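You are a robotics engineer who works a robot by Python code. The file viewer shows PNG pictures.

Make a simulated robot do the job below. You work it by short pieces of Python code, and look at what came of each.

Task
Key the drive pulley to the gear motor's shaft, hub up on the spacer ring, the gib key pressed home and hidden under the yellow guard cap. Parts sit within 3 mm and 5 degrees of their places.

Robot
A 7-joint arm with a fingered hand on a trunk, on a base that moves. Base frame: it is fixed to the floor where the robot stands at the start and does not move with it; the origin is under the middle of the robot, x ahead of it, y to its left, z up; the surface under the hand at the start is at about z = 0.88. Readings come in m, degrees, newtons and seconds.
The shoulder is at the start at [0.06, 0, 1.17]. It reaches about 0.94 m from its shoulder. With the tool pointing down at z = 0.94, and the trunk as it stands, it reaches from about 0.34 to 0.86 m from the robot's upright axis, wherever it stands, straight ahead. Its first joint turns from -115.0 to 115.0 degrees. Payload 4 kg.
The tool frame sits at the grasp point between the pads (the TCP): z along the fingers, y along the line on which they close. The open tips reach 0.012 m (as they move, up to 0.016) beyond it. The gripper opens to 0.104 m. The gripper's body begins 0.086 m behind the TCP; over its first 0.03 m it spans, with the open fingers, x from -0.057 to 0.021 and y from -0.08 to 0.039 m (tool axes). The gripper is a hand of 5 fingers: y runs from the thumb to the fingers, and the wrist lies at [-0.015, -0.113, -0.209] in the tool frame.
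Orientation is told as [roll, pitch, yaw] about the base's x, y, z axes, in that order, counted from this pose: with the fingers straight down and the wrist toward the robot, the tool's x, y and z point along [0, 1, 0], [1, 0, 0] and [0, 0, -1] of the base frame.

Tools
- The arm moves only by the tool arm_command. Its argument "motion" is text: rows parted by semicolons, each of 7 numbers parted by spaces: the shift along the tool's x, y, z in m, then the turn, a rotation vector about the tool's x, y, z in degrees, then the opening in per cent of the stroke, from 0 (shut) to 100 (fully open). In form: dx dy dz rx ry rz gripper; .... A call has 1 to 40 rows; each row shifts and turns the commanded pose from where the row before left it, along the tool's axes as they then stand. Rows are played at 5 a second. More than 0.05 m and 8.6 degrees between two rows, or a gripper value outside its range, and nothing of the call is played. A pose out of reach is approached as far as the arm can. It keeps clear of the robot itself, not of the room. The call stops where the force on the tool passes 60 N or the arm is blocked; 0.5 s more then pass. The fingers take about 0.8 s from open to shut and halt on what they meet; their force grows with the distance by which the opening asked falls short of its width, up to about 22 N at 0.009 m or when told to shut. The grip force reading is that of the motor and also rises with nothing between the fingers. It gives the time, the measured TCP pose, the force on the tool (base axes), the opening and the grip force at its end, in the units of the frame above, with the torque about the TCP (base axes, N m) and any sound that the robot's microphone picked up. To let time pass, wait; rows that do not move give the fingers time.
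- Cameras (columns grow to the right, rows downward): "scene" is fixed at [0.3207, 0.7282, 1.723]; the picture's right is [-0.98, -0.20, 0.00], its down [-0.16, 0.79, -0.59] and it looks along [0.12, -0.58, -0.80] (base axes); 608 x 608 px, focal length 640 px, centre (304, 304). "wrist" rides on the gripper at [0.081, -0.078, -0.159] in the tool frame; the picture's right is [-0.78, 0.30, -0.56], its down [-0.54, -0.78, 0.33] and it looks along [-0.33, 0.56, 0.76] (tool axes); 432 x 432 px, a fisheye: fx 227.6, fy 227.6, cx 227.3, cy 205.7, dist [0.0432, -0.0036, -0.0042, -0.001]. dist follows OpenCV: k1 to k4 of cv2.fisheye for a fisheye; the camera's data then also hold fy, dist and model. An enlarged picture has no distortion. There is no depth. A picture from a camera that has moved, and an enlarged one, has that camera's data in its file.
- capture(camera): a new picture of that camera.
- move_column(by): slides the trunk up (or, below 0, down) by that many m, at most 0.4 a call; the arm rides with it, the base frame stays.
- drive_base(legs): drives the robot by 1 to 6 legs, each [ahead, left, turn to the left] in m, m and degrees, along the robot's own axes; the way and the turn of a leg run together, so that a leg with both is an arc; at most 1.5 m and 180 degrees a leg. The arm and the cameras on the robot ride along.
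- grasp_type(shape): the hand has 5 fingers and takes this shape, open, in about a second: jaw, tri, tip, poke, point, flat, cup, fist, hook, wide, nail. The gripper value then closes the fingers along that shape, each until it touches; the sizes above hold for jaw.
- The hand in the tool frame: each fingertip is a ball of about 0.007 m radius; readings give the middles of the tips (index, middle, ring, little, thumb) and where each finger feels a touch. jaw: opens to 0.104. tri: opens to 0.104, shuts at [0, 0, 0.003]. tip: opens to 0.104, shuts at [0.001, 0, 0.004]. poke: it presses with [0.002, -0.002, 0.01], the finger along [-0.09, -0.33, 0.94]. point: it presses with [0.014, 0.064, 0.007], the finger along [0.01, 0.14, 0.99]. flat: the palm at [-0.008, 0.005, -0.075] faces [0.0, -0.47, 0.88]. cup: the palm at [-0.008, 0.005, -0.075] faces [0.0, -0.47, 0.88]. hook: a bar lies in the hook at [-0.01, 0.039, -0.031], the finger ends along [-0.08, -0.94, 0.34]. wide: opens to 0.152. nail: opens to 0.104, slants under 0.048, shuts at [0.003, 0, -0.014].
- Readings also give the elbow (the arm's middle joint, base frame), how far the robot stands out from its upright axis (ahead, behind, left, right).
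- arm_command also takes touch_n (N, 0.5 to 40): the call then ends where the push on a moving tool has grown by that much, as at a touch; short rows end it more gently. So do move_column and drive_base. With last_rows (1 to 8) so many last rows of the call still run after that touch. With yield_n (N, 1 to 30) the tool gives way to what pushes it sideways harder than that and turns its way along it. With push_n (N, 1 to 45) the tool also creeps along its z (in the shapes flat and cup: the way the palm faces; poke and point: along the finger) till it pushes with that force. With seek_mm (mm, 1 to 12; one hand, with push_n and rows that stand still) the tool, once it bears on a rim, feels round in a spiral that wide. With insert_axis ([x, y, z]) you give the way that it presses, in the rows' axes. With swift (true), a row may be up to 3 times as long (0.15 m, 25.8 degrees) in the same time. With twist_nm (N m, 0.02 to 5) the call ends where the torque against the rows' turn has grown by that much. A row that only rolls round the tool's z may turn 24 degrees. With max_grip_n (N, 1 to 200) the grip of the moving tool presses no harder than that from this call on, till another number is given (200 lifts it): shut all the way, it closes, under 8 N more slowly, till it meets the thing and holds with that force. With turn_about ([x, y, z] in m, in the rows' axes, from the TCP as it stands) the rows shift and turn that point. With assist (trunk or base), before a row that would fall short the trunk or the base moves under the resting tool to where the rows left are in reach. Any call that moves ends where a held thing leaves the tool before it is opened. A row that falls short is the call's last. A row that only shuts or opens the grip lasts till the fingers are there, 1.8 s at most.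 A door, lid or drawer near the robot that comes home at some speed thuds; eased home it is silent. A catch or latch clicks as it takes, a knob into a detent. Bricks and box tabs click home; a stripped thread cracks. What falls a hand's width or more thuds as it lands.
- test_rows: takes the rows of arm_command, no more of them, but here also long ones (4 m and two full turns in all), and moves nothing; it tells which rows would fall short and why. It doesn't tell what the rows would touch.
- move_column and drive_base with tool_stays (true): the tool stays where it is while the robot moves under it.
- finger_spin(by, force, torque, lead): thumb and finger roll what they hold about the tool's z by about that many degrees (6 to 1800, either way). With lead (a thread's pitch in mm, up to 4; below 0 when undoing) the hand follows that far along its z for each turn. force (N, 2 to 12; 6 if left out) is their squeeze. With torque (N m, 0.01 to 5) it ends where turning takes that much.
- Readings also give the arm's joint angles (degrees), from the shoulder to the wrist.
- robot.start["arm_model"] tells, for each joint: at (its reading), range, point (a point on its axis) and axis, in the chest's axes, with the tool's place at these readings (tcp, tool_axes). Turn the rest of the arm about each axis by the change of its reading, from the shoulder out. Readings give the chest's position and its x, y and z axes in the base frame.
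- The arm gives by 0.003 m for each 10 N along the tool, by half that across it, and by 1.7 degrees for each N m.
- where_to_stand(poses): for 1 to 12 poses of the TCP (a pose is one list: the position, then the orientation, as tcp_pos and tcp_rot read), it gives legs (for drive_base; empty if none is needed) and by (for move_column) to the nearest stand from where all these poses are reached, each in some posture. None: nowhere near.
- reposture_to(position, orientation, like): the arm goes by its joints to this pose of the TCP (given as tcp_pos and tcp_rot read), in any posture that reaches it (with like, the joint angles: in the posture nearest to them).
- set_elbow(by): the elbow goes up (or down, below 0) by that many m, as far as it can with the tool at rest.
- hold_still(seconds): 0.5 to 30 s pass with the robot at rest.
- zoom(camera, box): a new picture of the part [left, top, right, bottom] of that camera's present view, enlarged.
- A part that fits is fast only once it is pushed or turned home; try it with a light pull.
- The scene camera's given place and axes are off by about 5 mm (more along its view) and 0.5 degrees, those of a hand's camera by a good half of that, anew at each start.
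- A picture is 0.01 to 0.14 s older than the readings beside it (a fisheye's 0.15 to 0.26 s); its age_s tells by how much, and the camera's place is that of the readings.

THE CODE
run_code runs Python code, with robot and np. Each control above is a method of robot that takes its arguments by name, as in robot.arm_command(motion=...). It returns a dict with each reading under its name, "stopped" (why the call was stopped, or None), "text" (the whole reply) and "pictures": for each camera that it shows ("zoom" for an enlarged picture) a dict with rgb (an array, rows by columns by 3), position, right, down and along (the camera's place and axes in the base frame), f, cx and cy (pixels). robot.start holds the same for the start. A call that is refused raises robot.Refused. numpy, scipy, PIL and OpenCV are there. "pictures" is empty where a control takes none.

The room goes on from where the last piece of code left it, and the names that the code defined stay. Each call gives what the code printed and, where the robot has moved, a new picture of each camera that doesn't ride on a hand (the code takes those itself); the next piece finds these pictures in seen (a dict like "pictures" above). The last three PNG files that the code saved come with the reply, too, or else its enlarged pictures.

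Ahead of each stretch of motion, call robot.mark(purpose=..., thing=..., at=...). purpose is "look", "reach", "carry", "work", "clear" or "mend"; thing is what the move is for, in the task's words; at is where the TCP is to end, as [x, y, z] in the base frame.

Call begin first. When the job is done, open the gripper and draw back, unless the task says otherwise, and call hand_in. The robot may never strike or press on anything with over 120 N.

Request:
begin()

```text
The code runs in /workdir/runs/start0.
time_s: 0.0
tcp_pos: [0.4791, 0.0326, 1.1982]
tcp_rot: [-0.1, 0.0, 0.1]
ft_force: [0.6, -0.2, 0.9]
ft_torque: [-0.04, 0.0, 0.0]
finger_gap: 0.1038
grip_force: 0.0
shape: jaw
fingertips: [[0.0057, 0.0584, 0.003], [-0.0104, 0.0587, 0.0039], [-0.0279, 0.0585, 0.0003], [-0.0428, 0.0567, -0.0182], [0.0003, -0.0589, 0.0027]]
joint angles: [7.1, -4.4, 9.8, 112.9, -1.7, 34.5, 4.0]
elbow: [0.0323, 0.0029, 1.5217]
trunk travel left (down, up): [-0.75, 0.24]
robot x, y, heading: [0.0001, -0.0024, -0.2]
stands out: [0.555, 0.276, 0.276, 0.276]
chest position: [-0.0002, 0.0006, 1.1701]
chest axes: [[1.0, 0.0, -0.0007], [0.0, 1.0, -0.0007], [0.0007, 0.0007, 1.0]]
at 0 s; pictures: scene
```

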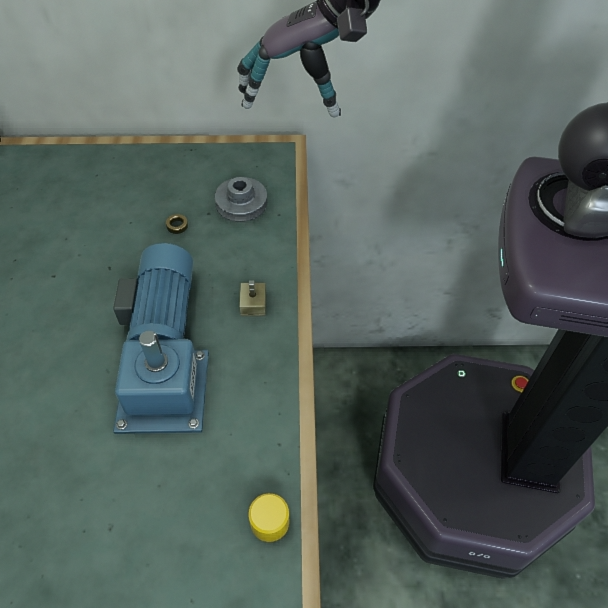

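```python
import numpy as np, cv2
from PIL import Image
print(robot.start.keys())
print(robot.start['arm_model'])
s=robot.start['pictures']['scene']
print({k:v for k,v in s.items() if k!='rgb'})
def save(p,name):
    Image.fromarray(np.asarray(p['rgb']).astype(np.uint8)).save(name)
Z={}
for n,b in dict(pulley=[190,150,290,250],shaft=[105,305,205,405],key=[202,247,302,347]).items():
    r=robot.zoom(camera='scene',box=b)
    Z[n]=r['pictures']['zoom']
    print(n,{k:v for k,v in Z[n].items() if k!='rgb'},Z[n]['rgb'].shape)
    save(Z[n],n+'.png')
```

```text
dict_keys(['stopped', 'text', 'time_s', 'tcp_pos', 'tcp_rot', 'ft_force', 'ft_torque', 'finger_gap', 'grip_force', 'shape', 'fingertips', 'joint angles', 'elbow', 'trunk travel left (down, up)', 'robot x, y, heading', 'stands out', 'chest position', 'chest axes', 'pictures', 'arm_model'])
{'at': [7.11, -4.4, 9.77, 112.89, -1.74, 34.49, 3.98], 'range': [[-112.0, 112.0], [-18.0, 155.0], [-147.0, 147.0], [2.0, 152.0], [-164.0, 164.0], [-115.0, 115.0], [-172.0, 172.0]], 'point': [[0.0593, -0.0007, -0.0998], [0.0592, -0.0008, 0.0002], [0.0512, 0.0001, 0.1048], [0.0324, 0.0023, 0.3491], [0.1385, 0.0067, 0.3135], [0.3639, 0.0161, 0.2379], [0.4061, 0.0161, 0.1821]], 'axis': [[0.0007, 0.0007, -1.0], [0.1238, 0.9923, 0.0008], [-0.0767, 0.0088, 0.997], [-0.0458, 0.9989, -0.0123], [0.9474, 0.0395, -0.3176], [-0.0554, 0.9976, -0.0412], [0.6023, 0.0005, -0.7983]], 'slides': [False, False, False, False, False, False, False], 'tcp': [0.4775, 0.0312, 0.0288], 'tool_axes': [[0.0, 1.0, 0.0006], [1.0, 0.0, 0.0006], [0.0006, 0.0006, -1.0]]}
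{'position': array([0.3207, 0.7282, 1.723 ]), 'right': array([-0.9792, -0.203 ,  0.    ]), 'down': array([-0.1631,  0.7871, -0.5949]), 'along': array([ 0.1207, -0.5825, -0.8038]), 'f': 639.8, 'cx': 304.0, 'cy': 304.0, 'age_s': 0.096}
pulley {'position': array([0.3207, 0.7282, 1.723 ]), 'right': array([-0.9792, -0.203 ,  0.    ]), 'down': array([-0.1631,  0.7871, -0.5949]), 'along': array([ 0.1207, -0.5825, -0.8038]), 'f': 3890.1, 'cx': 693.1, 'cy': 936.3, 'age_s': 0.096} (608, 608, 3)
shaft {'position': array([0.3207, 0.7282, 1.723 ]), 'right': array([-0.9792, -0.203 ,  0.    ]), 'down': array([-0.1631,  0.7871, -0.5949]), 'along': array([ 0.1207, -0.5825, -0.8038]), 'f': 3890.1, 'cx': 1209.9, 'cy': -6.1, 'age_s': 0.096} (608, 608, 3)
key {'position': array([0.3207, 0.7282, 1.723 ]), 'right': array([-0.9792, -0.203 ,  0.    ]), 'down': array([-0.1631,  0.7871, -0.5949]), 'along': array([ 0.1207, -0.5825, -0.8038]), 'f': 3890.1, 'cx': 620.2, 'cy': 346.6, 'age_s': 0.096} (608, 608, 3)
at 0 s; pictures: pulley.png, shaft.png, key.png
```

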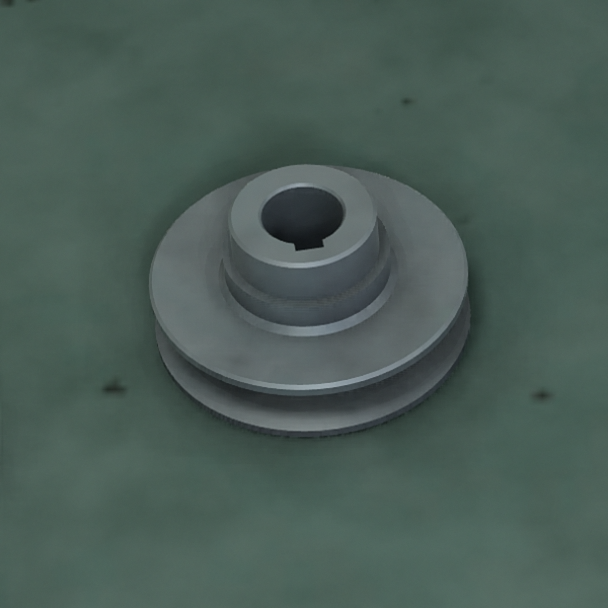

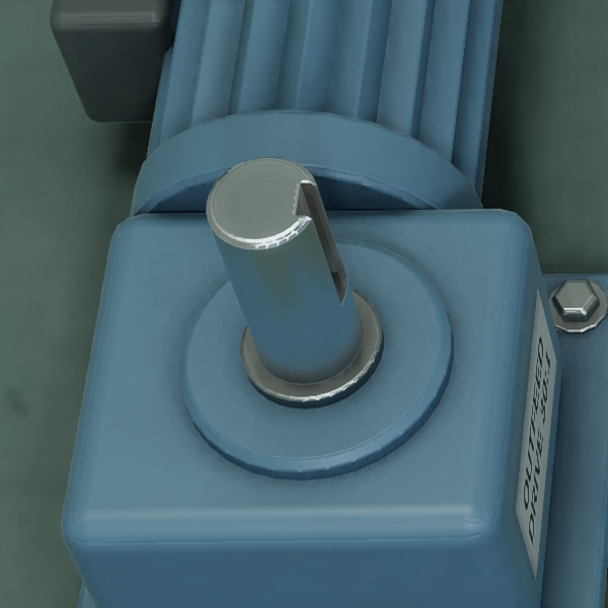

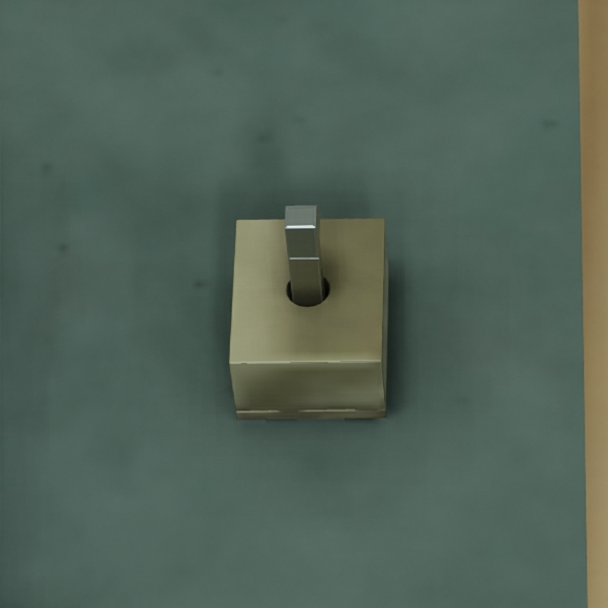

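```python
for n,b in dict(ring=[127,173,227,273],cap=[219,467,319,567]).items():
    r=robot.zoom(camera='scene',box=b)
    Z[n]=r['pictures']['zoom']
    save(Z[n],n+'.png')
r=robot.capture(camera='wrist'); W0=r['pictures']['wrist']
print({k:v for k,v in W0.items() if k!='rgb'})
save(W0,'w0.png')
```

```text
{'position': array([0.401 , 0.1149, 1.3577]), 'right': array([ 0.2962, -0.7756,  0.5574]), 'down': array([-0.7774, -0.5348, -0.331 ]), 'along': array([ 0.5548, -0.3353, -0.7614]), 'f': 227.6, 'cx': 227.3, 'cy': 205.7, 'fy': 227.6, 'dist': array([ 0.0432, -0.0036, -0.0042, -0.001 ]), 'model': 'fisheye', 'age_s': 0.166}
at 0 s; pictures: ring.png, cap.png, w0.png
```

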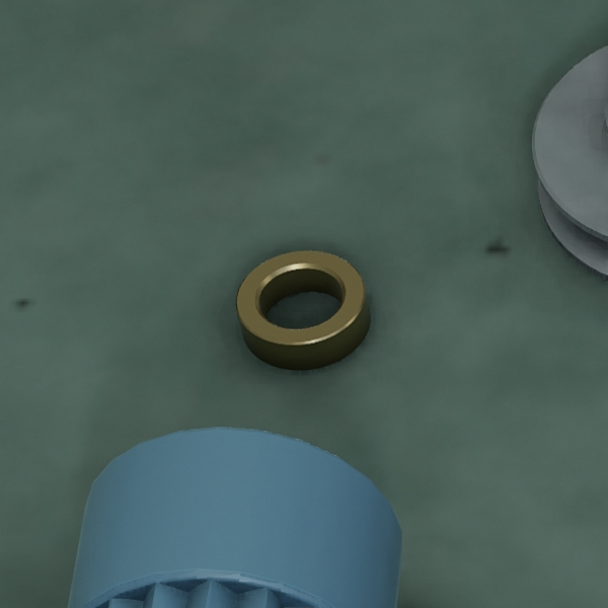

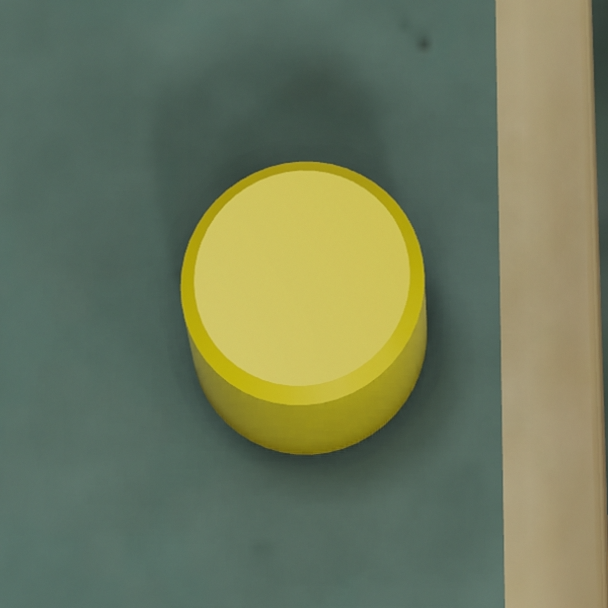

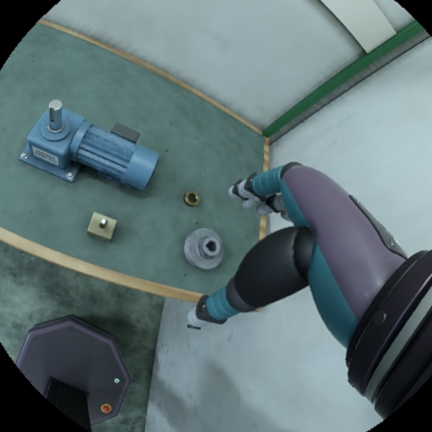

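```python
WZ={}
for n,b in dict(shaft=[20,85,92,157],key=[66,190,138,262],pulley=[168,212,240,284],ring=[156,163,228,235]).items():
    r=robot.zoom(camera='wrist',box=b)
    WZ[n]=r['pictures']['zoom']
    print(n,{k:v for k,v in WZ[n].items() if k!='rgb'},WZ[n]['rgb'].shape)
for n in ['shaft','key','pulley']: save(WZ[n],'w_'+n+'.png')
```

```text
shaft {'position': array([0.401 , 0.1149, 1.3577]), 'right': array([ 0.2962, -0.7756,  0.5574]), 'down': array([-0.7774, -0.5348, -0.331 ]), 'along': array([ 0.5548, -0.3353, -0.7614]), 'f': 594.4, 'cx': 832.5, 'cy': 530.3, 'age_s': 0.166} (432, 432, 3)
key {'position': array([0.401 , 0.1149, 1.3577]), 'right': array([ 0.2962, -0.7756,  0.5574]), 'down': array([-0.7774, -0.5348, -0.331 ]), 'along': array([ 0.5548, -0.3353, -0.7614]), 'f': 978.2, 'cx': 834.1, 'cy': 109.8, 'age_s': 0.166} (432, 432, 3)
pulley {'position': array([0.401 , 0.1149, 1.3577]), 'right': array([ 0.2962, -0.7756,  0.5574]), 'down': array([-0.7774, -0.5348, -0.331 ]), 'along': array([ 0.5548, -0.3353, -0.7614]), 'f': 1285.5, 'cx': 355.7, 'cy': -35.7, 'age_s': 0.166} (432, 432, 3)
ring {'position': array([0.401 , 0.1149, 1.3577]), 'right': array([ 0.2962, -0.7756,  0.5574]), 'down': array([-0.7774, -0.5348, -0.331 ]), 'along': array([ 0.5548, -0.3353, -0.7614]), 'f': 1311.4, 'cx': 427.4, 'cy': 256.4, 'age_s': 0.166} (432, 432, 3)
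at 0 s; pictures: w_shaft.png, w_key.png, w_pulley.png
```

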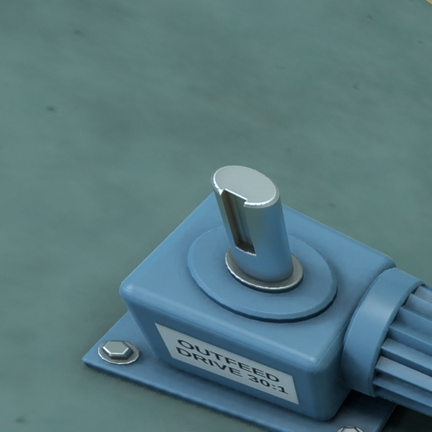

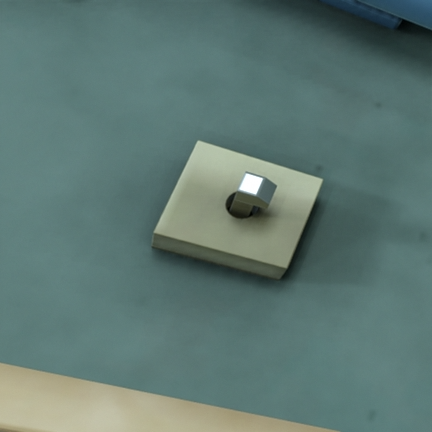

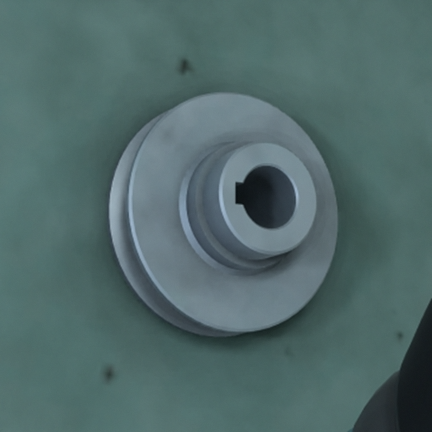

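```python
def ray(p,u,v):
    if p.get('model')=='fisheye':
        K=np.array([[p['f'],0,p['cx']],[0,p['fy'],p['cy']],[0,0,1.]])
        x,y=cv2.fisheye.undistortPoints(np.array([[[u,v]]],float),K,np.array(p['dist'],float))[0,0]
    else:
        x,y=(u-p['cx'])/p['f'],(v-p['cy'])/p['f']
    d=x*np.array(p['right'])+y*np.array(p['down'])+np.array(p['along'])
    return np.array(p['position'],float),d/np.linalg.norm(d)
def atz(p,u,v,z):
    o,d=ray(p,u,v); return o+d*(z-o[2])/d[2]
def tri(*obs):
    A=np.zeros((3,3));b=np.zeros(3);R=[]
    for p,u,v in obs:
        o,d=ray(p,u,v);M=np.eye(3)-np.outer(d,d);A+=M;b+=M@o;R.append((o,M))
    X=np.linalg.solve(A,b)
    return X,[round(float(np.linalg.norm(M@(X-o)))*1000,2) for o,M in R]
def proj(p,X):
    X=np.atleast_2d(X)-np.array(p['position'])
    c=np.stack([X@np.array(p['right']),X@np.array(p['down']),X@np.array(p['along'])],1)
    if p.get('model')=='fisheye':
        r=np.hypot(c[:,0],c[:,1]);th=np.arctan2(r,c[:,2]);k=p['dist']
        td=th*(1+k[0]*th**2+k[1]*th**4+k[2]*th**6+k[3]*th**8)
        return np.stack([p['cx']+p['f']*td*c[:,0]/r,p['cy']+p['fy']*td*c[:,1]/r],1)
    return np.stack([p['cx']+p['f']*c[:,0]/c[:,2],p['cy']+p['f']*c[:,1]/c[:,2]],1)
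np.set_printoptions(precision=4,suppress=True,linewidth=150)
print('shaft top',tri((Z['shaft'],261,202),(WZ['shaft'],245.5,186)))
print('pulley top',tri((Z['pulley'],303,214),(WZ['pulley'],268,198)))
print('pulley key notch',tri((Z['pulley'],296,250),(WZ['pulley'],235,182)),tri((Z['pulley'],323,247),(WZ['pulley'],235,204)))
print('key holder corners')
for a,b in [((230,363),(198,141)),((381,362),(153,233)),((384,218),(287,267)),((236,220),(323,179))]:
    print(tri((Z['key'],*a),(WZ['key'],*b)))
def big(p,name,box=None,s=3):
    im=Image.fromarray(np.asarray(p['rgb']).astype(np.uint8))
    if box: im=im.crop(box)
    im.resize((int(im.width*s),int(im.height*s)),Image.BICUBIC).save(name)
big(WZ['ring'],'a.png',s=2)
big(WZ['key'],'b.png',(190,140,310,260),8)
big(Z['key'],'c.png',(244,195,364,315),8)
```

```text
shaft top (array([0.6064, 0.3265, 1.038 ]), [1.74, 1.74])
pulley top (array([ 0.5988, -0.0729,  0.936 ]), [4.52, 4.52])
pulley key notch (array([ 0.5968, -0.0573,  0.937 ]), [4.24, 4.24]) (array([ 0.5896, -0.0608,  0.9362]), [4.37, 4.37])
key holder corners
(array([0.5342, 0.1734, 0.9214]), [3.32, 3.32])
(array([0.4963, 0.1653, 0.9219]), [3.49, 3.49])
(array([0.5067, 0.1198, 0.922 ]), [3.42, 3.42])
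(array([0.5448, 0.1278, 0.9208]), [3.53, 3.53])
at 0 s; pictures: a.png, b.png, c.png
```

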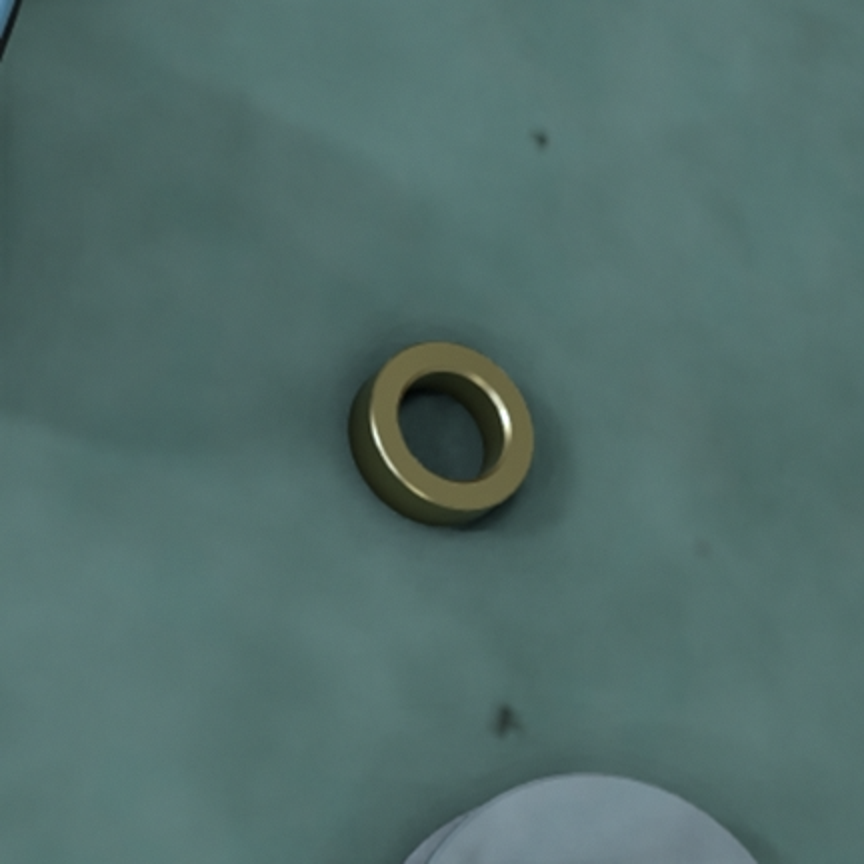

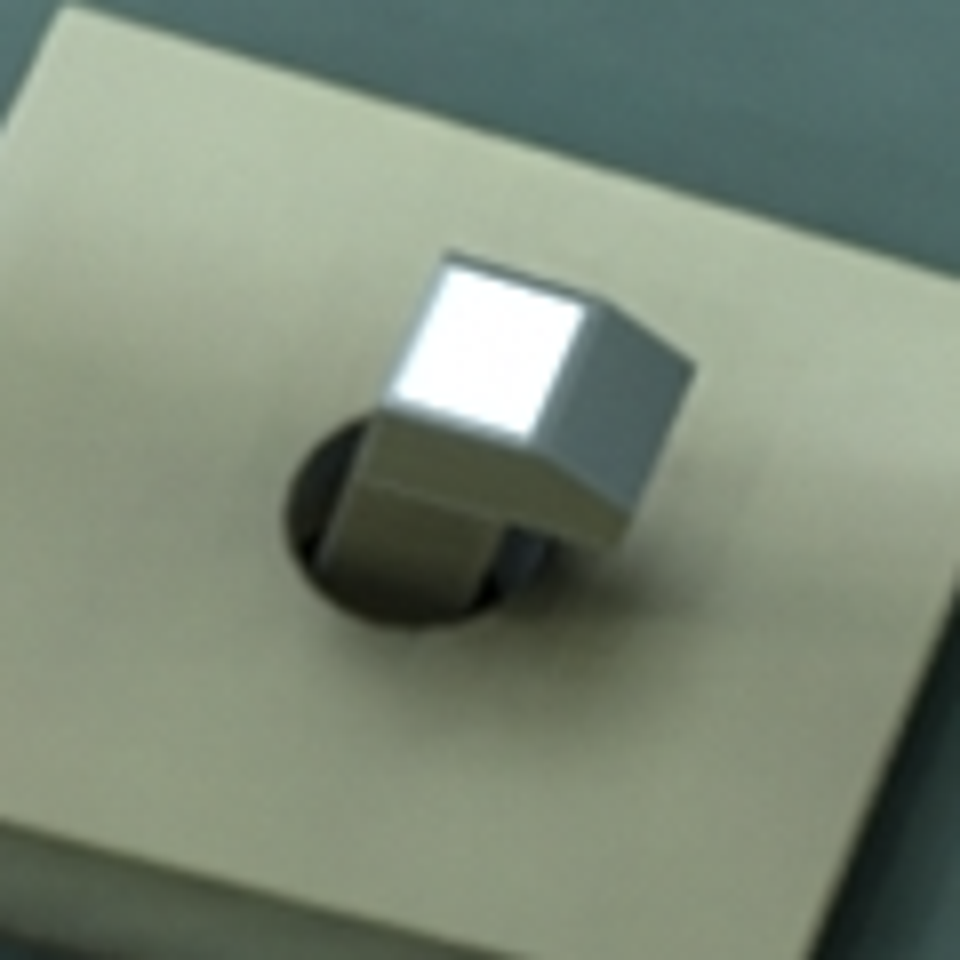

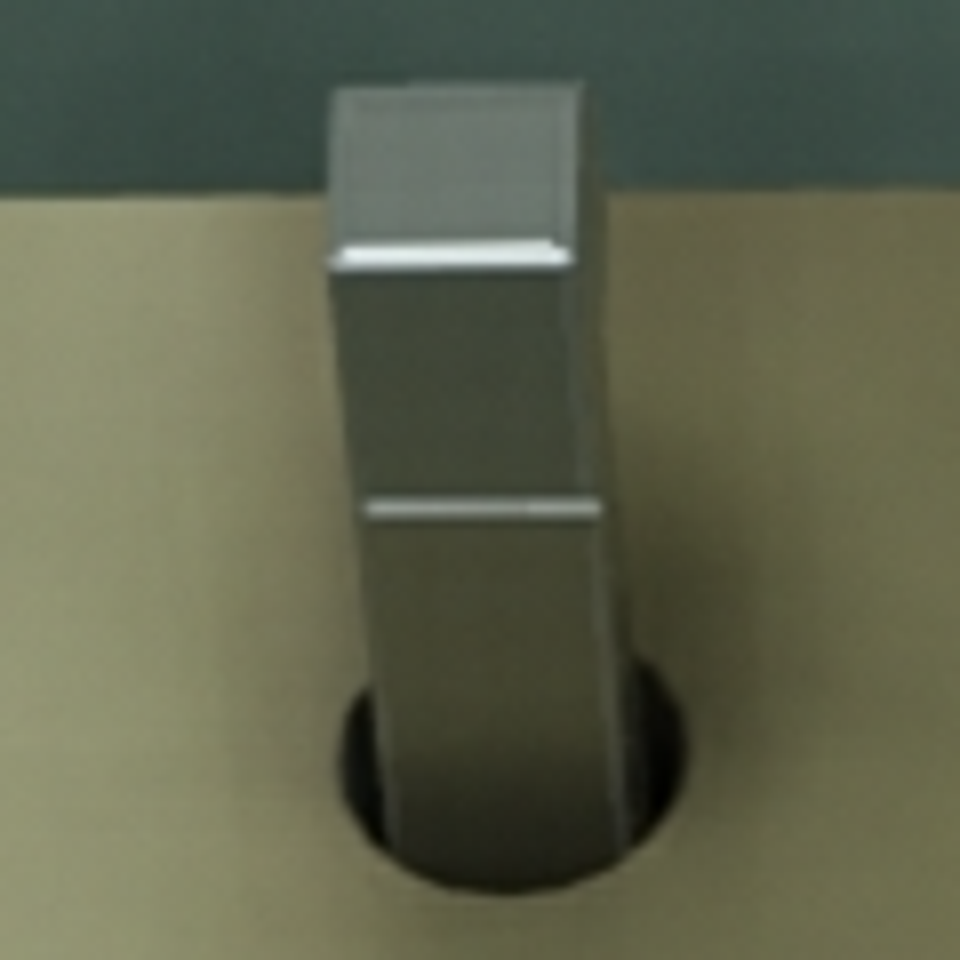

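```python
from scipy.spatial.transform import Rotation as Rot
R0=np.array([[0,1,0],[1,0,0],[0,0,-1.]]).T
def Rtool(rpy): return Rot.from_euler('xyz',rpy,degrees=True).as_matrix()@R0
st=robot.start
def tips_base(r): return np.array(r['tcp_pos'])+np.array(r['fingertips'])@Rtool(r['tcp_rot']).T
T=tips_base(st)
def draw(p,pts,name,s=2,rad=None,lines=None):
    im=np.ascontiguousarray(cv2.resize(np.asarray(p['rgb']).astype(np.uint8),None,fx=s,fy=s,interpolation=cv2.INTER_CUBIC))
    if pts is not None:
      for X in np.atleast_2d(pts):
        u=proj(p,X)[0]*s
        cv2.circle(im,(int(u[0]*16),int(u[1]*16)),2*16,(255,0,0),-1,cv2.LINE_AA,4)
        if rad:
            rr=rad*p['f']/((X-p['position'])@p['along'])*s
            cv2.circle(im,(int(u[0]*16),int(u[1]*16)),int(rr*16),(255,0,0),1,cv2.LINE_AA,4)
    for L in (lines or []):
        u=(proj(p,L)*s*16).astype(np.int32)
        cv2.polylines(im,[u],False,(255,0,0),1,cv2.LINE_AA,4)
    Image.fromarray(im).save(name)
Z['hand']=robot.zoom(camera='scene',box=[225,15,355,145])['pictures']['zoom']
draw(Z['hand'],T,'a.png',s=1.5,rad=0.007)
WZ['f']=robot.zoom(camera='wrist',box=[215,160,295,240])['pictures']['zoom']
WZ['t']=robot.zoom(camera='wrist',box=[165,275,245,355])['pictures']['zoom']
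draw(WZ['f'],T,'b.png',rad=0.007);draw(WZ['t'],T,'c.png',rad=0.007)
print(st['text'])
print(st['tcp_pos'],st['tcp_rot'])
```

```text
time_s: 0.0
tcp_pos: [0.4791, 0.0326, 1.1982]
tcp_rot: [-0.1, 0.0, 0.1]
ft_force: [0.6, -0.2, 0.9]
ft_torque: [-0.04, 0.0, 0.0]
finger_gap: 0.1038
grip_force: 0.0
shape: jaw
fingertips: [[0.0057, 0.0584, 0.003], [-0.0104, 0.0587, 0.0039], [-0.0279, 0.0585, 0.0003], [-0.0428, 0.0567, -0.0182], [0.0003, -0.0589, 0.0027]]
joint angles: [7.1, -4.4, 9.8, 112.9, -1.7, 34.5, 4.0]
elbow: [0.0323, 0.0029, 1.5217]
trunk travel left (down, up): [-0.75, 0.24]
robot x, y, heading: [0.0001, -0.0024, -0.2]
stands out: [0.555, 0.276, 0.276, 0.276]
chest position: [-0.0002, 0.0006, 1.1701]
chest axes: [[1.0, 0.0, -0.0007], [0.0, 1.0, -0.0007], [0.0007, 0.0007, 1.0]]
[0.4791, 0.0326, 1.1982] [-0.1, 0.0, 0.1]
at 0 s; pictures: a.png, b.png, c.png
```

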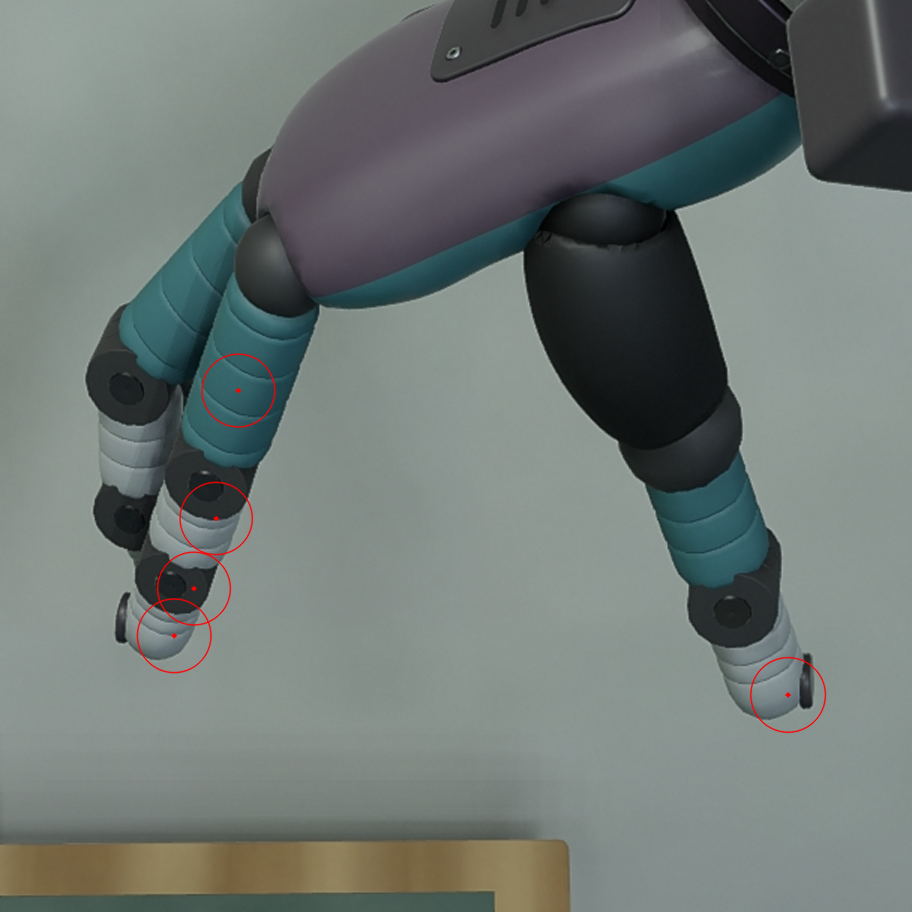

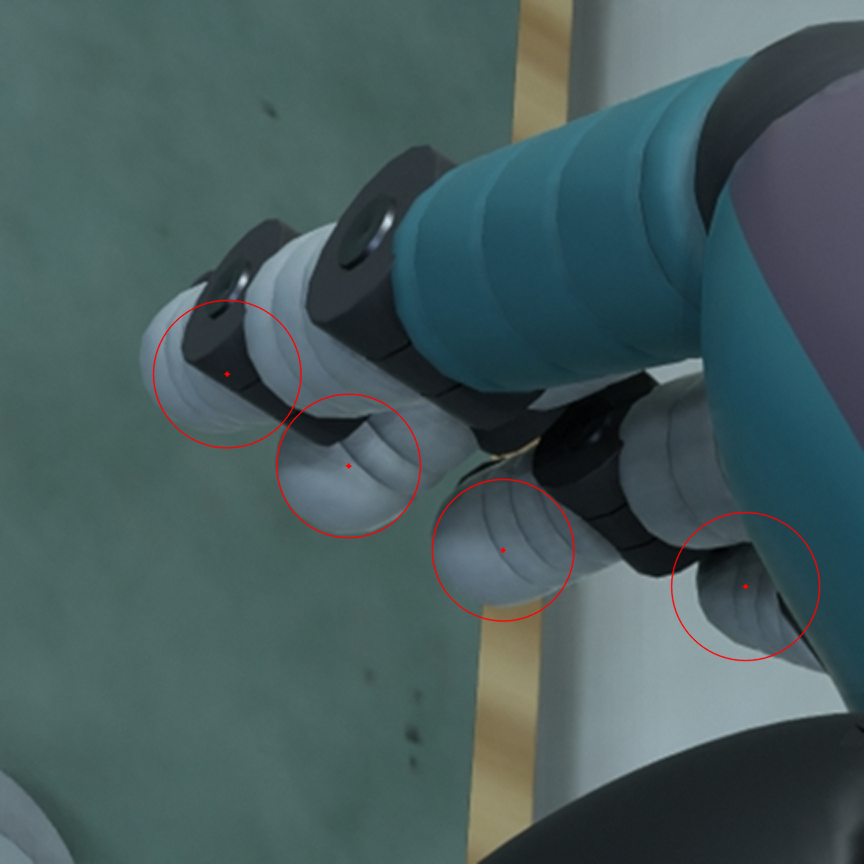

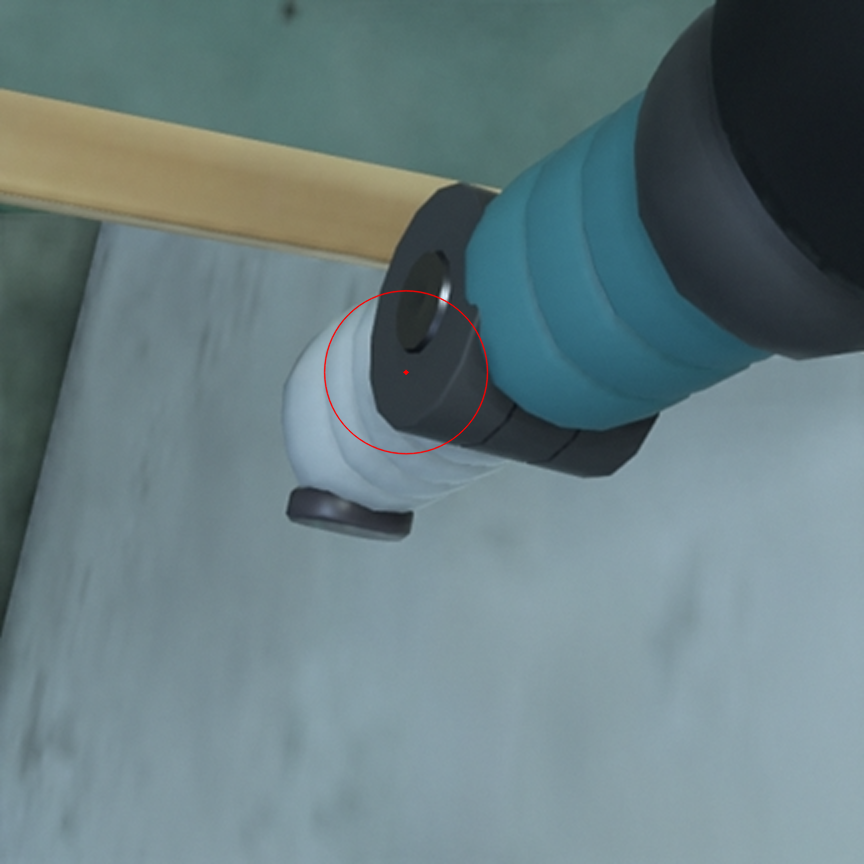

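```python
def zoomset(cam,boxes):
    return [robot.zoom(camera=cam,box=[int(x) for x in b])['pictures']['zoom'] for b in boxes]
SB=[[x,y,x+150,y+150] for x in (0,110,190) for y in (120,240,360,458)]
S0=zoomset('scene',SB)
WB=[[x,y,x+110,y+110] for x in (0,85,170) for y in (30,115,200)]
W0s=zoomset('wrist',WB)
def ortho(ps,z,x0,x1,y0,y1,res=0.0005):
    xs=np.arange(x1,x0,-res);ys=np.arange(y1,y0,-res)
    XX,YY=np.meshgrid(xs,ys,indexing='ij')
    P=np.stack([XX.ravel(),YY.ravel(),np.full(XX.size,z)],1)
    out=np.zeros(XX.shape+(3,),np.uint8);best=np.full(XX.shape,-1.)
    for p in ps:
        u=proj(p,P).reshape(XX.shape+(2,)).astype(np.float32)
        h,w=p['rgb'].shape[:2]
        m=np.minimum(np.minimum(u[...,0],w-u[...,0]),np.minimum(u[...,1],h-u[...,1]))
        im=cv2.remap(np.asarray(p['rgb']).astype(np.uint8),u[...,0]-0.5,u[...,1]-0.5,cv2.INTER_LINEAR)
        k=(m>best)&(m>0); out[k]=im[k];best[k]=m[k]
    return out
oa=ortho(S0,0.88,0.38,0.9,-0.25,0.6,0.0007);ob=ortho(W0s,0.88,0.38,0.9,-0.25,0.6,0.0007)
Image.fromarray(oa).save('a.png');Image.fromarray(ob).save('b.png')
```

```text
at 0 s; pictures: a.png, b.png
```

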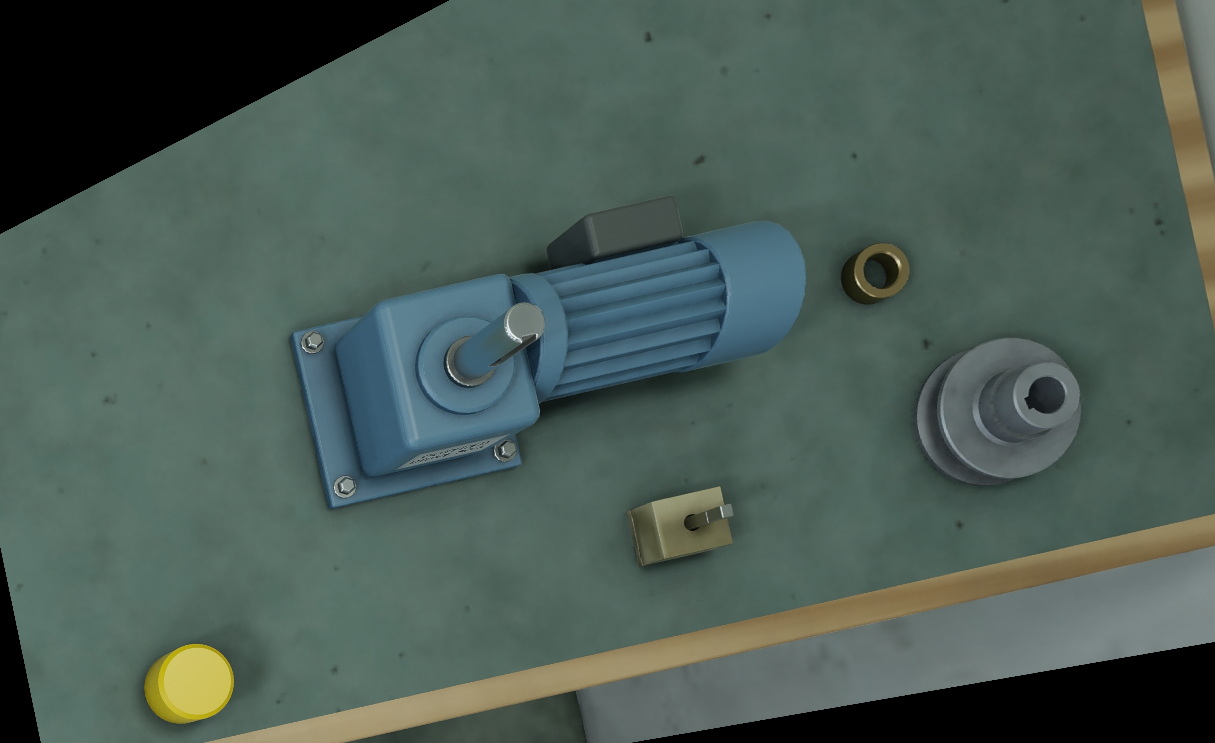

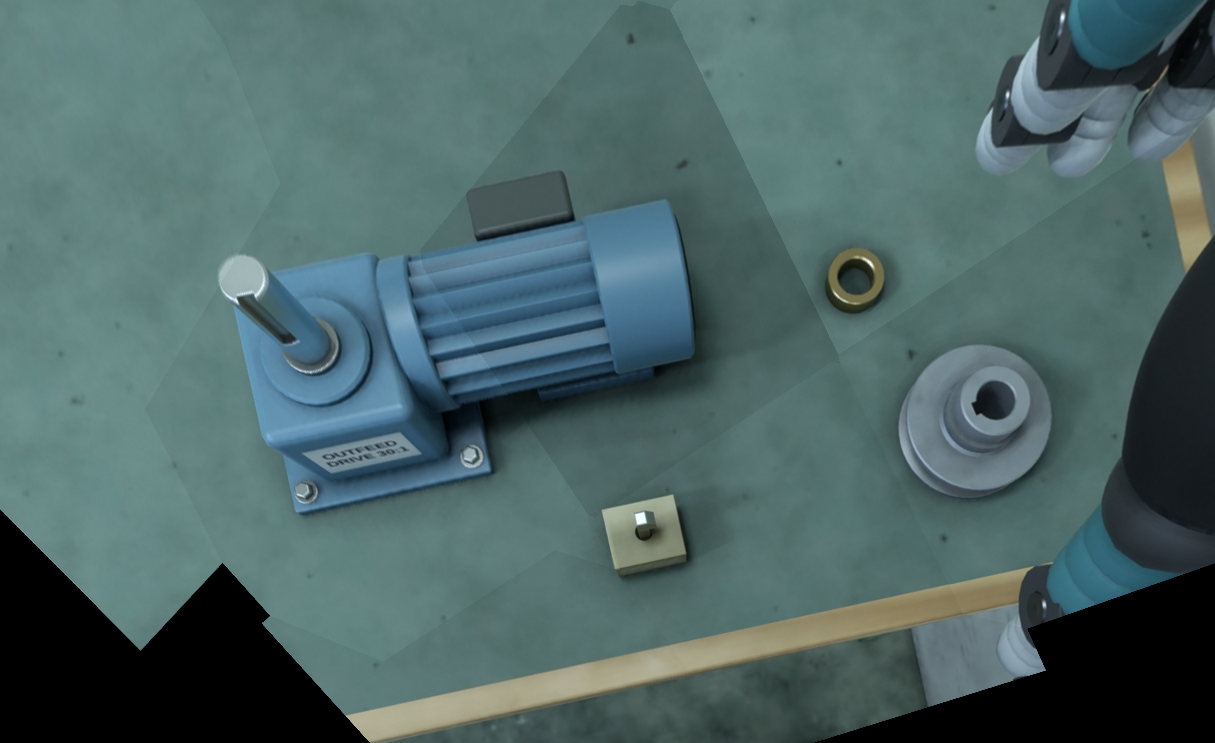

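```python
from scipy.optimize import least_squares
from scipy import ndimage as ndi
CAL={'scene':np.zeros(6),'wrist':np.zeros(6)}
def camname(p): return 'scene' if abs(p['position'][2]-1.723)<1e-3 and abs(p['position'][1]-0.7282)<1e-3 else 'wrist'
def Rcam(p):
    R=np.stack([p['right'],p['down'],p['along']],1).astype(float)
    U,_,V=np.linalg.svd(R);return U@V
def corr(p,c=None):
    if p.get('_c'): return p
    c=CAL[camname(p)] if c is None else c
    R=Rcam(p);q=dict(p);q['position']=np.array(p['position'])+R@c[:3]
    R2=R@Rot.from_rotvec(c[3:]).as_matrix()
    q['right'],q['down'],q['along']=R2.T;q['_c']=True
    return q
def camdir(p,u,v):
    o,d=ray(p,u,v);return Rcam(p).T@d
def patch(p,X,half=0.012,res=0.0002):
    n=int(round(half/res));g=np.arange(n,-n-1,-1)*res
    XX,YY=np.meshgrid(X[0]+g,X[1]+g,indexing='ij')
    u=proj(p,np.stack([XX.ravel(),YY.ravel(),np.full(XX.size,X[2])],1)).reshape(XX.shape+(2,)).astype(np.float32)
    h,w=p['rgb'].shape[:2]
    if u.min()<1 or u[...,0].max()>w-1 or u[...,1].max()>h-1: return None
    g=np.asarray(p['rgb']).astype(np.float32).mean(2)
    return cv2.remap(g,u[...,0]-0.5,u[...,1]-0.5,cv2.INTER_LINEAR)
def spot(p,X,half=0.008,res=0.0002):
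    a=patch(p,X,half+0.004,res)
    if a is None: return None
    a=np.log(a+1);d=ndi.gaussian_filter(a,0.0012/res)-ndi.gaussian_filter(a,0.003/res)
    m=int(0.004/res);dd=d[m:-m,m:-m];i,j=np.unravel_index(np.argmin(dd),dd.shape);i+=m;j+=m
    di=0.5*(d[i-1,j]-d[i+1,j])/(d[i-1,j]-2*d[i,j]+d[i+1,j]);dj=0.5*(d[i,j-1]-d[i,j+1])/(d[i,j-1]-2*d[i,j]+d[i,j+1])
    n=a.shape[0]//2
    Y=np.array([X[0]-(i+di-n)*res,X[1]-(j+dj-n)*res,X[2]])
    return proj(p,Y)[0],-d[i,j],Y
def o2w(u,v): return np.array([0.9-v*0.0007,0.6-u*0.0007,0.88])
pairs=[((648,37),(630,39)),((699,160),(682,164)),((854,156),(839,162)),((926,343),(911,354)),((959,524),(943,538)),((1158,221),(1146,233)),((768,16),(752,19)),((110,399),(75,400)),((93,355),(60,354)),((339,571),(310,575)),((1129,420),(1114,436)),((723,70),(707,74))]
OBS=[];LM={}
def bestspot(ps,X,half):
    c=[]
    for p in ps:
        s=spot(p,X,half)
        if s is not None:
            h=p['rgb'].shape[0];c.append((min(s[0].min(),h-s[0].max()),p,s))
    if not c: return None,None
    c.sort(key=lambda t:-t[0]);return c[0][1],c[0][2]
for k,(a,b) in enumerate(pairs):
    pa,sa=bestspot(S0,o2w(*a),0.003);pb,sb=bestspot(W0s,o2w(*b),0.003)
    if pa is None or pb is None: print(k,'none');continue
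    X,e=tri((pa,*sa[0]),(pb,*sb[0]));print(k,X,e,round(sa[1],3),round(sb[1],3))
    LM['s%d'%k]=X;OBS+= [(pa,'s%d'%k,camdir(pa,*sa[0]),0.0003),(pb,'s%d'%k,camdir(pb,*sb[0]),0.0003)]
```

```text
0 [0.8623 0.1569 0.893 ] [2.16, 2.16] 0.255 0.239
1 [0.7784 0.1209 0.8928] [2.73, 2.73] 0.213 0.196
2 [0.7821 0.0136 0.8901] [3.17, 3.17] 0.184 0.166
3 [ 0.6513 -0.0352  0.891 ] [4.04, 4.04] 0.261 0.236
4 [ 0.524  -0.055   0.8962] [4.54, 4.54] 0.215 0.202
5 [ 0.7384 -0.2023  0.8836] [4.28, 4.28] 0.216 0.198
6 [0.8787 0.0735 0.891 ] [2.49, 2.49] 0.148 0.129
7 [0.6117 0.5306 0.8998] [1.19, 1.19] 0.123 0.104
8 [0.6432 0.5397 0.8998] [0.99, 0.99] 0.103 0.081
9 [0.4956 0.3734 0.899 ] [2.4, 2.4] 0.071 0.071
10 [ 0.596  -0.1754  0.8905] [4.99, 4.99] 0.143 0.12
11 [0.8408 0.1043 0.8918] [2.52, 2.52] 0.097 0.089
at 0 s; pictures: none, as the robot has not moved
```

```python
FIX=[]  # (picture, X known, dir, sigma m)
FIX+=[(Z['hand'],T[0],camdir(Z['hand'],158/1.5,628/1.5),0.0012),(Z['hand'],T[4],camdir(Z['hand'],767/1.5,685/1.5),0.002)]
FIX+=[(WZ['f'],T[0],camdir(WZ['f'],212/2,360/2),0.0012),(WZ['f'],T[1],camdir(WZ['f'],345/2,468/2),0.0012),(WZ['f'],T[2],camdir(WZ['f'],500/2,540/2),0.0012),(WZ['t'],T[4],camdir(WZ['t'],366/2,412/2),0.002)]
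def addobs(name,*obs,sig=0.0004):
    for p,u,v in obs: OBS.append((p,name,camdir(p,u,v),sig))
    if name not in LM: LM[name]=tri(*[(corr(p),u,v) for p,u,v in obs])[0]
addobs('shaft',(Z['shaft'],261,202),(WZ['shaft'],245.5,186),sig=0.0006)
addobs('pn1',(Z['pulley'],296,250),(WZ['pulley'],235,182))
addobs('pn2',(Z['pulley'],323,247),(WZ['pulley'],235,204))
for i,(a,b) in enumerate([((230,363),(198,141)),((381,362),(153,233)),((384,218),(287,267)),((236,220),(323,179))]):
    addobs('kh%d'%i,(Z['key'],*a),(WZ['key'],*b))
def pkey(p): return tuple(np.round(np.r_[p['position'],p['along']],4))
POSE={}
def adjust(verbose=True,psig=(0.0003,0.0006)):
    global ZT
    names=list(LM)
    keys=sorted({pkey(o[0]) for o in OBS+FIX if camname(o[0])=='wrist'})
    ki={k:i for i,k in enumerate(keys)};ni={n:i for i,n in enumerate(names)}
    x0=np.r_[CAL['scene'],CAL['wrist'],0.89,np.concatenate([LM[n] for n in names]),np.zeros(6*len(keys))]
    al=[(o[0],ni[o[1]],None,o[2],o[3]) for o in OBS]+[(o[0],-1,o[1],o[2],o[3]) for o in FIX]
    Rs=np.array([Rcam(a[0]) for a in al]);Ps=np.array([a[0]['position'] for a in al],float)
    isw=np.array([camname(a[0])=='wrist' for a in al]);kk=np.array([ki.get(pkey(a[0]),0) for a in al])
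    li=np.array([a[1] for a in al]);Xf=np.array([a[2] if a[2] is not None else np.zeros(3) for a in al])
    D=np.array([a[3] for a in al]);sg=np.array([a[4] for a in al])
    tab=np.array([n[0]=='s' and n[1:].isdigit() for n in names])
    def f(x,raw=False):
        L=x[13:13+3*len(names)].reshape(-1,3);pp=x[13+3*len(names):].reshape(-1,6)
        c=np.where(isw[:,None],x[6:12]+pp[kk]*(li>=0)[:,None],x[:6])
        o=Ps+np.einsum('nij,nj->ni',Rs,c[:,:3]);d=np.einsum('nij,nj->ni',Rs,Rot.from_rotvec(c[:,3:]).apply(D))
        X=np.where((li>=0)[:,None],L[li],Xf);v=X-o;e=v-d*(v*d).sum(1)[:,None]
        if raw: return e
        return np.r_[(e/sg[:,None]).ravel(),x[:3]/np.array([.004,.004,.007]),x[3:6]/0.007,x[6:9]/np.array([.002,.002,.004]),x[9:12]/0.004,(L[tab,2]-x[12])/0.0001,(pp[:,:3]/psig[0]).ravel(),(pp[:,3:]/psig[1]).ravel()]
    s=least_squares(f,x0,loss='soft_l1',f_scale=2,x_scale=1e-3)
    x=s.x;CAL['scene']=x[:6];CAL['wrist']=x[6:12];ZT=x[12]
    for i,n in enumerate(names): LM[n]=x[13+3*i:16+3*i]
    for k,i in ki.items(): POSE[k]=x[13+3*len(names):].reshape(-1,6)[i]
    e=np.linalg.norm(f(x,True),axis=1)*1000
    C=np.linalg.inv(s.jac.T@s.jac);sd=np.sqrt(np.diag(C))
    if verbose:
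        for n in CAL: print(n,CAL[n][:3]*1000,np.degrees(CAL[n][3:]))
        print('sd',sd[:13]*1000);print('table',ZT,'rms',np.sqrt((e[li>=0]**2).mean()),'max',e[li>=0].max(),'fix',e[li<0])
    return e,al,names
e,al,names=adjust()
print(e)
for n in LM: print(n,LM[n])
```

```text
scene [-1.5158 -0.7178 -4.2054] [-0.2217  0.3315  0.1161]
wrist [0.5737 0.2667 6.979 ] [-0.0417  0.2081 -0.3651]
sd [2.4886 2.3684 5.9327 1.8258 2.218  2.9397 0.7213 0.8094 1.9713 2.3597 1.7332 2.9991 3.5915]
table 0.8862874610878992 rms 0.07769583219011762 max 0.20628682731440878 fix [0.8223 0.3005 0.6277 0.7591 0.8879 0.7   ]
[0.076  0.0926 0.0737 0.0574 0.0628 0.0572 0.0853 0.0748 0.0576 0.0451 0.0336 0.0285 0.0121 0.0095 0.006  0.0081 0.0574 0.0792 0.0484 0.0504 0.043
 0.0362 0.0357 0.0356 0.037  0.037  0.0779 0.0779 0.1421 0.1421 0.0448 0.0448 0.0691 0.0691 0.2063 0.2063 0.0475 0.0475 0.8223 0.3005 0.6277 0.7591
 0.8879 0.7   ]
s0 [0.8637 0.1529 0.8863]
s1 [0.7795 0.1167 0.8863]
s2 [0.7814 0.0103 0.8863]
s3 [ 0.6511 -0.0392  0.8863]
s4 [ 0.5249 -0.0623  0.8863]
s5 [ 0.7338 -0.2002  0.8863]
s6 [0.8786 0.07   0.8863]
s7 [0.615  0.5299 0.8863]
s8 [0.647  0.5391 0.8863]
s9 [0.497  0.3708 0.8863]
s10 [ 0.5955 -0.1795  0.8863]
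s11 [0.8413 0.1005 0.8863]
shaft [0.6085 0.323  1.0296]
pn1 [ 0.5966 -0.0611  0.9327]
pn2 [ 0.5895 -0.0649  0.9316]
kh0 [0.5355 0.1685 0.9114]
kh1 [0.4973 0.1602 0.9112]
kh2 [0.5077 0.1143 0.9118]
kh3 [0.546  0.1227 0.9115]
at 0 s; pictures: none, as the robot has not moved
```

```python
def circ(c,r,a0=0,a1=360,n=90):
    a=np.radians(np.linspace(a0,a1,n));return np.stack([c[0]+r*np.cos(a),c[1]+r*np.sin(a),np.full(n,c[2])],1)
def axis_pt(p,u,v,c):
    # height on the vertical axis c(x,y) and radial distance for near-side silhouettes
    o,d=ray(p,u,v);return o,d
def onrad(p,u,v,c,r,near=True):
    o,d=ray(p,u,v);a=d[:2]@d[:2];w=o[:2]-c[:2];b=2*w@d[:2];cc=w@w-r*r
    t=(-b+(-1 if near else 1)*np.sqrt(max(b*b-4*a*cc,0)))/(2*a);return o+t*d
zs={k:corr(v) for k,v in Z.items()};ws={k:corr(v) for k,v in WZ.items()}
def rr(p,pts,c): return [round(float(np.linalg.norm((atz(p,u,v,c[2])-c)[:2]))*1000,2) for u,v in pts]
ring,e=tri((zs['ring'],301,298),(ws['ring'],452/2,426/2));print('ring',ring,e,rr(zs['ring'],[(237,305),(365,292),(258,303),(343,292)],ring))
print('ring bottom',onrad(zs['ring'],305,369,ring,0.0185))
sh=LM['shaft'];print('shaft',sh,rr(zs['shaft'],[(206,208),(316,200)],sh))
pul,e=tri((zs['pulley'],303,214),(ws['pulley'],268,198));print('pul',pul,e,rr(zs['pulley'],[(229,220),(378,212),(262,216),(344,212)],pul))
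print('flange',tri((zs['pulley'],309,278),(ws['pulley'],234,212)))
fl=tri((zs['pulley'],309,278),(ws['pulley'],234,212))[0];print(rr(zs['pulley'],[(150,285),(468,272)],fl))
print('collar',tri((zs['shaft'],311,340),(ws['shaft'],264,266)));co=tri((zs['shaft'],311,340),(ws['shaft'],264,266))[0]
print(rr(zs['shaft'],[(241,348),(383,338)],co))
print('boss',tri((zs['shaft'],317,350),(ws['shaft'],262,268)))
print('keyway top corners')
big(Z['shaft'],'a.png',(190,140,400,420),4);big(WZ['shaft'],'b.png',(190,150,330,310),6)
big(Z['pulley'],'c.png',(200,150,410,350),5)
```

```text
ring [0.6966 0.0017 0.8975] [0.14, 0.14] [18.61, 18.45, 12.55, 12.12]
ring bottom [0.6913 0.0195 0.8873]
shaft [0.6085 0.323  1.0296] [11.66, 11.64]
pul [ 0.5984 -0.0765  0.9321] [0.34, 0.34] [21.93, 21.69, 12.27, 11.74]
flange (array([ 0.5983, -0.0768,  0.9056]), [0.79, 0.79])
[48.02, 46.83]
collar (array([0.608 , 0.3228, 0.9725]), [0.39, 0.39])
[15.96, 15.81]
boss (array([0.607 , 0.3237, 0.9702]), [0.02, 0.02])
keyway top corners
at 0 s; pictures: a.png, b.png, c.png
```

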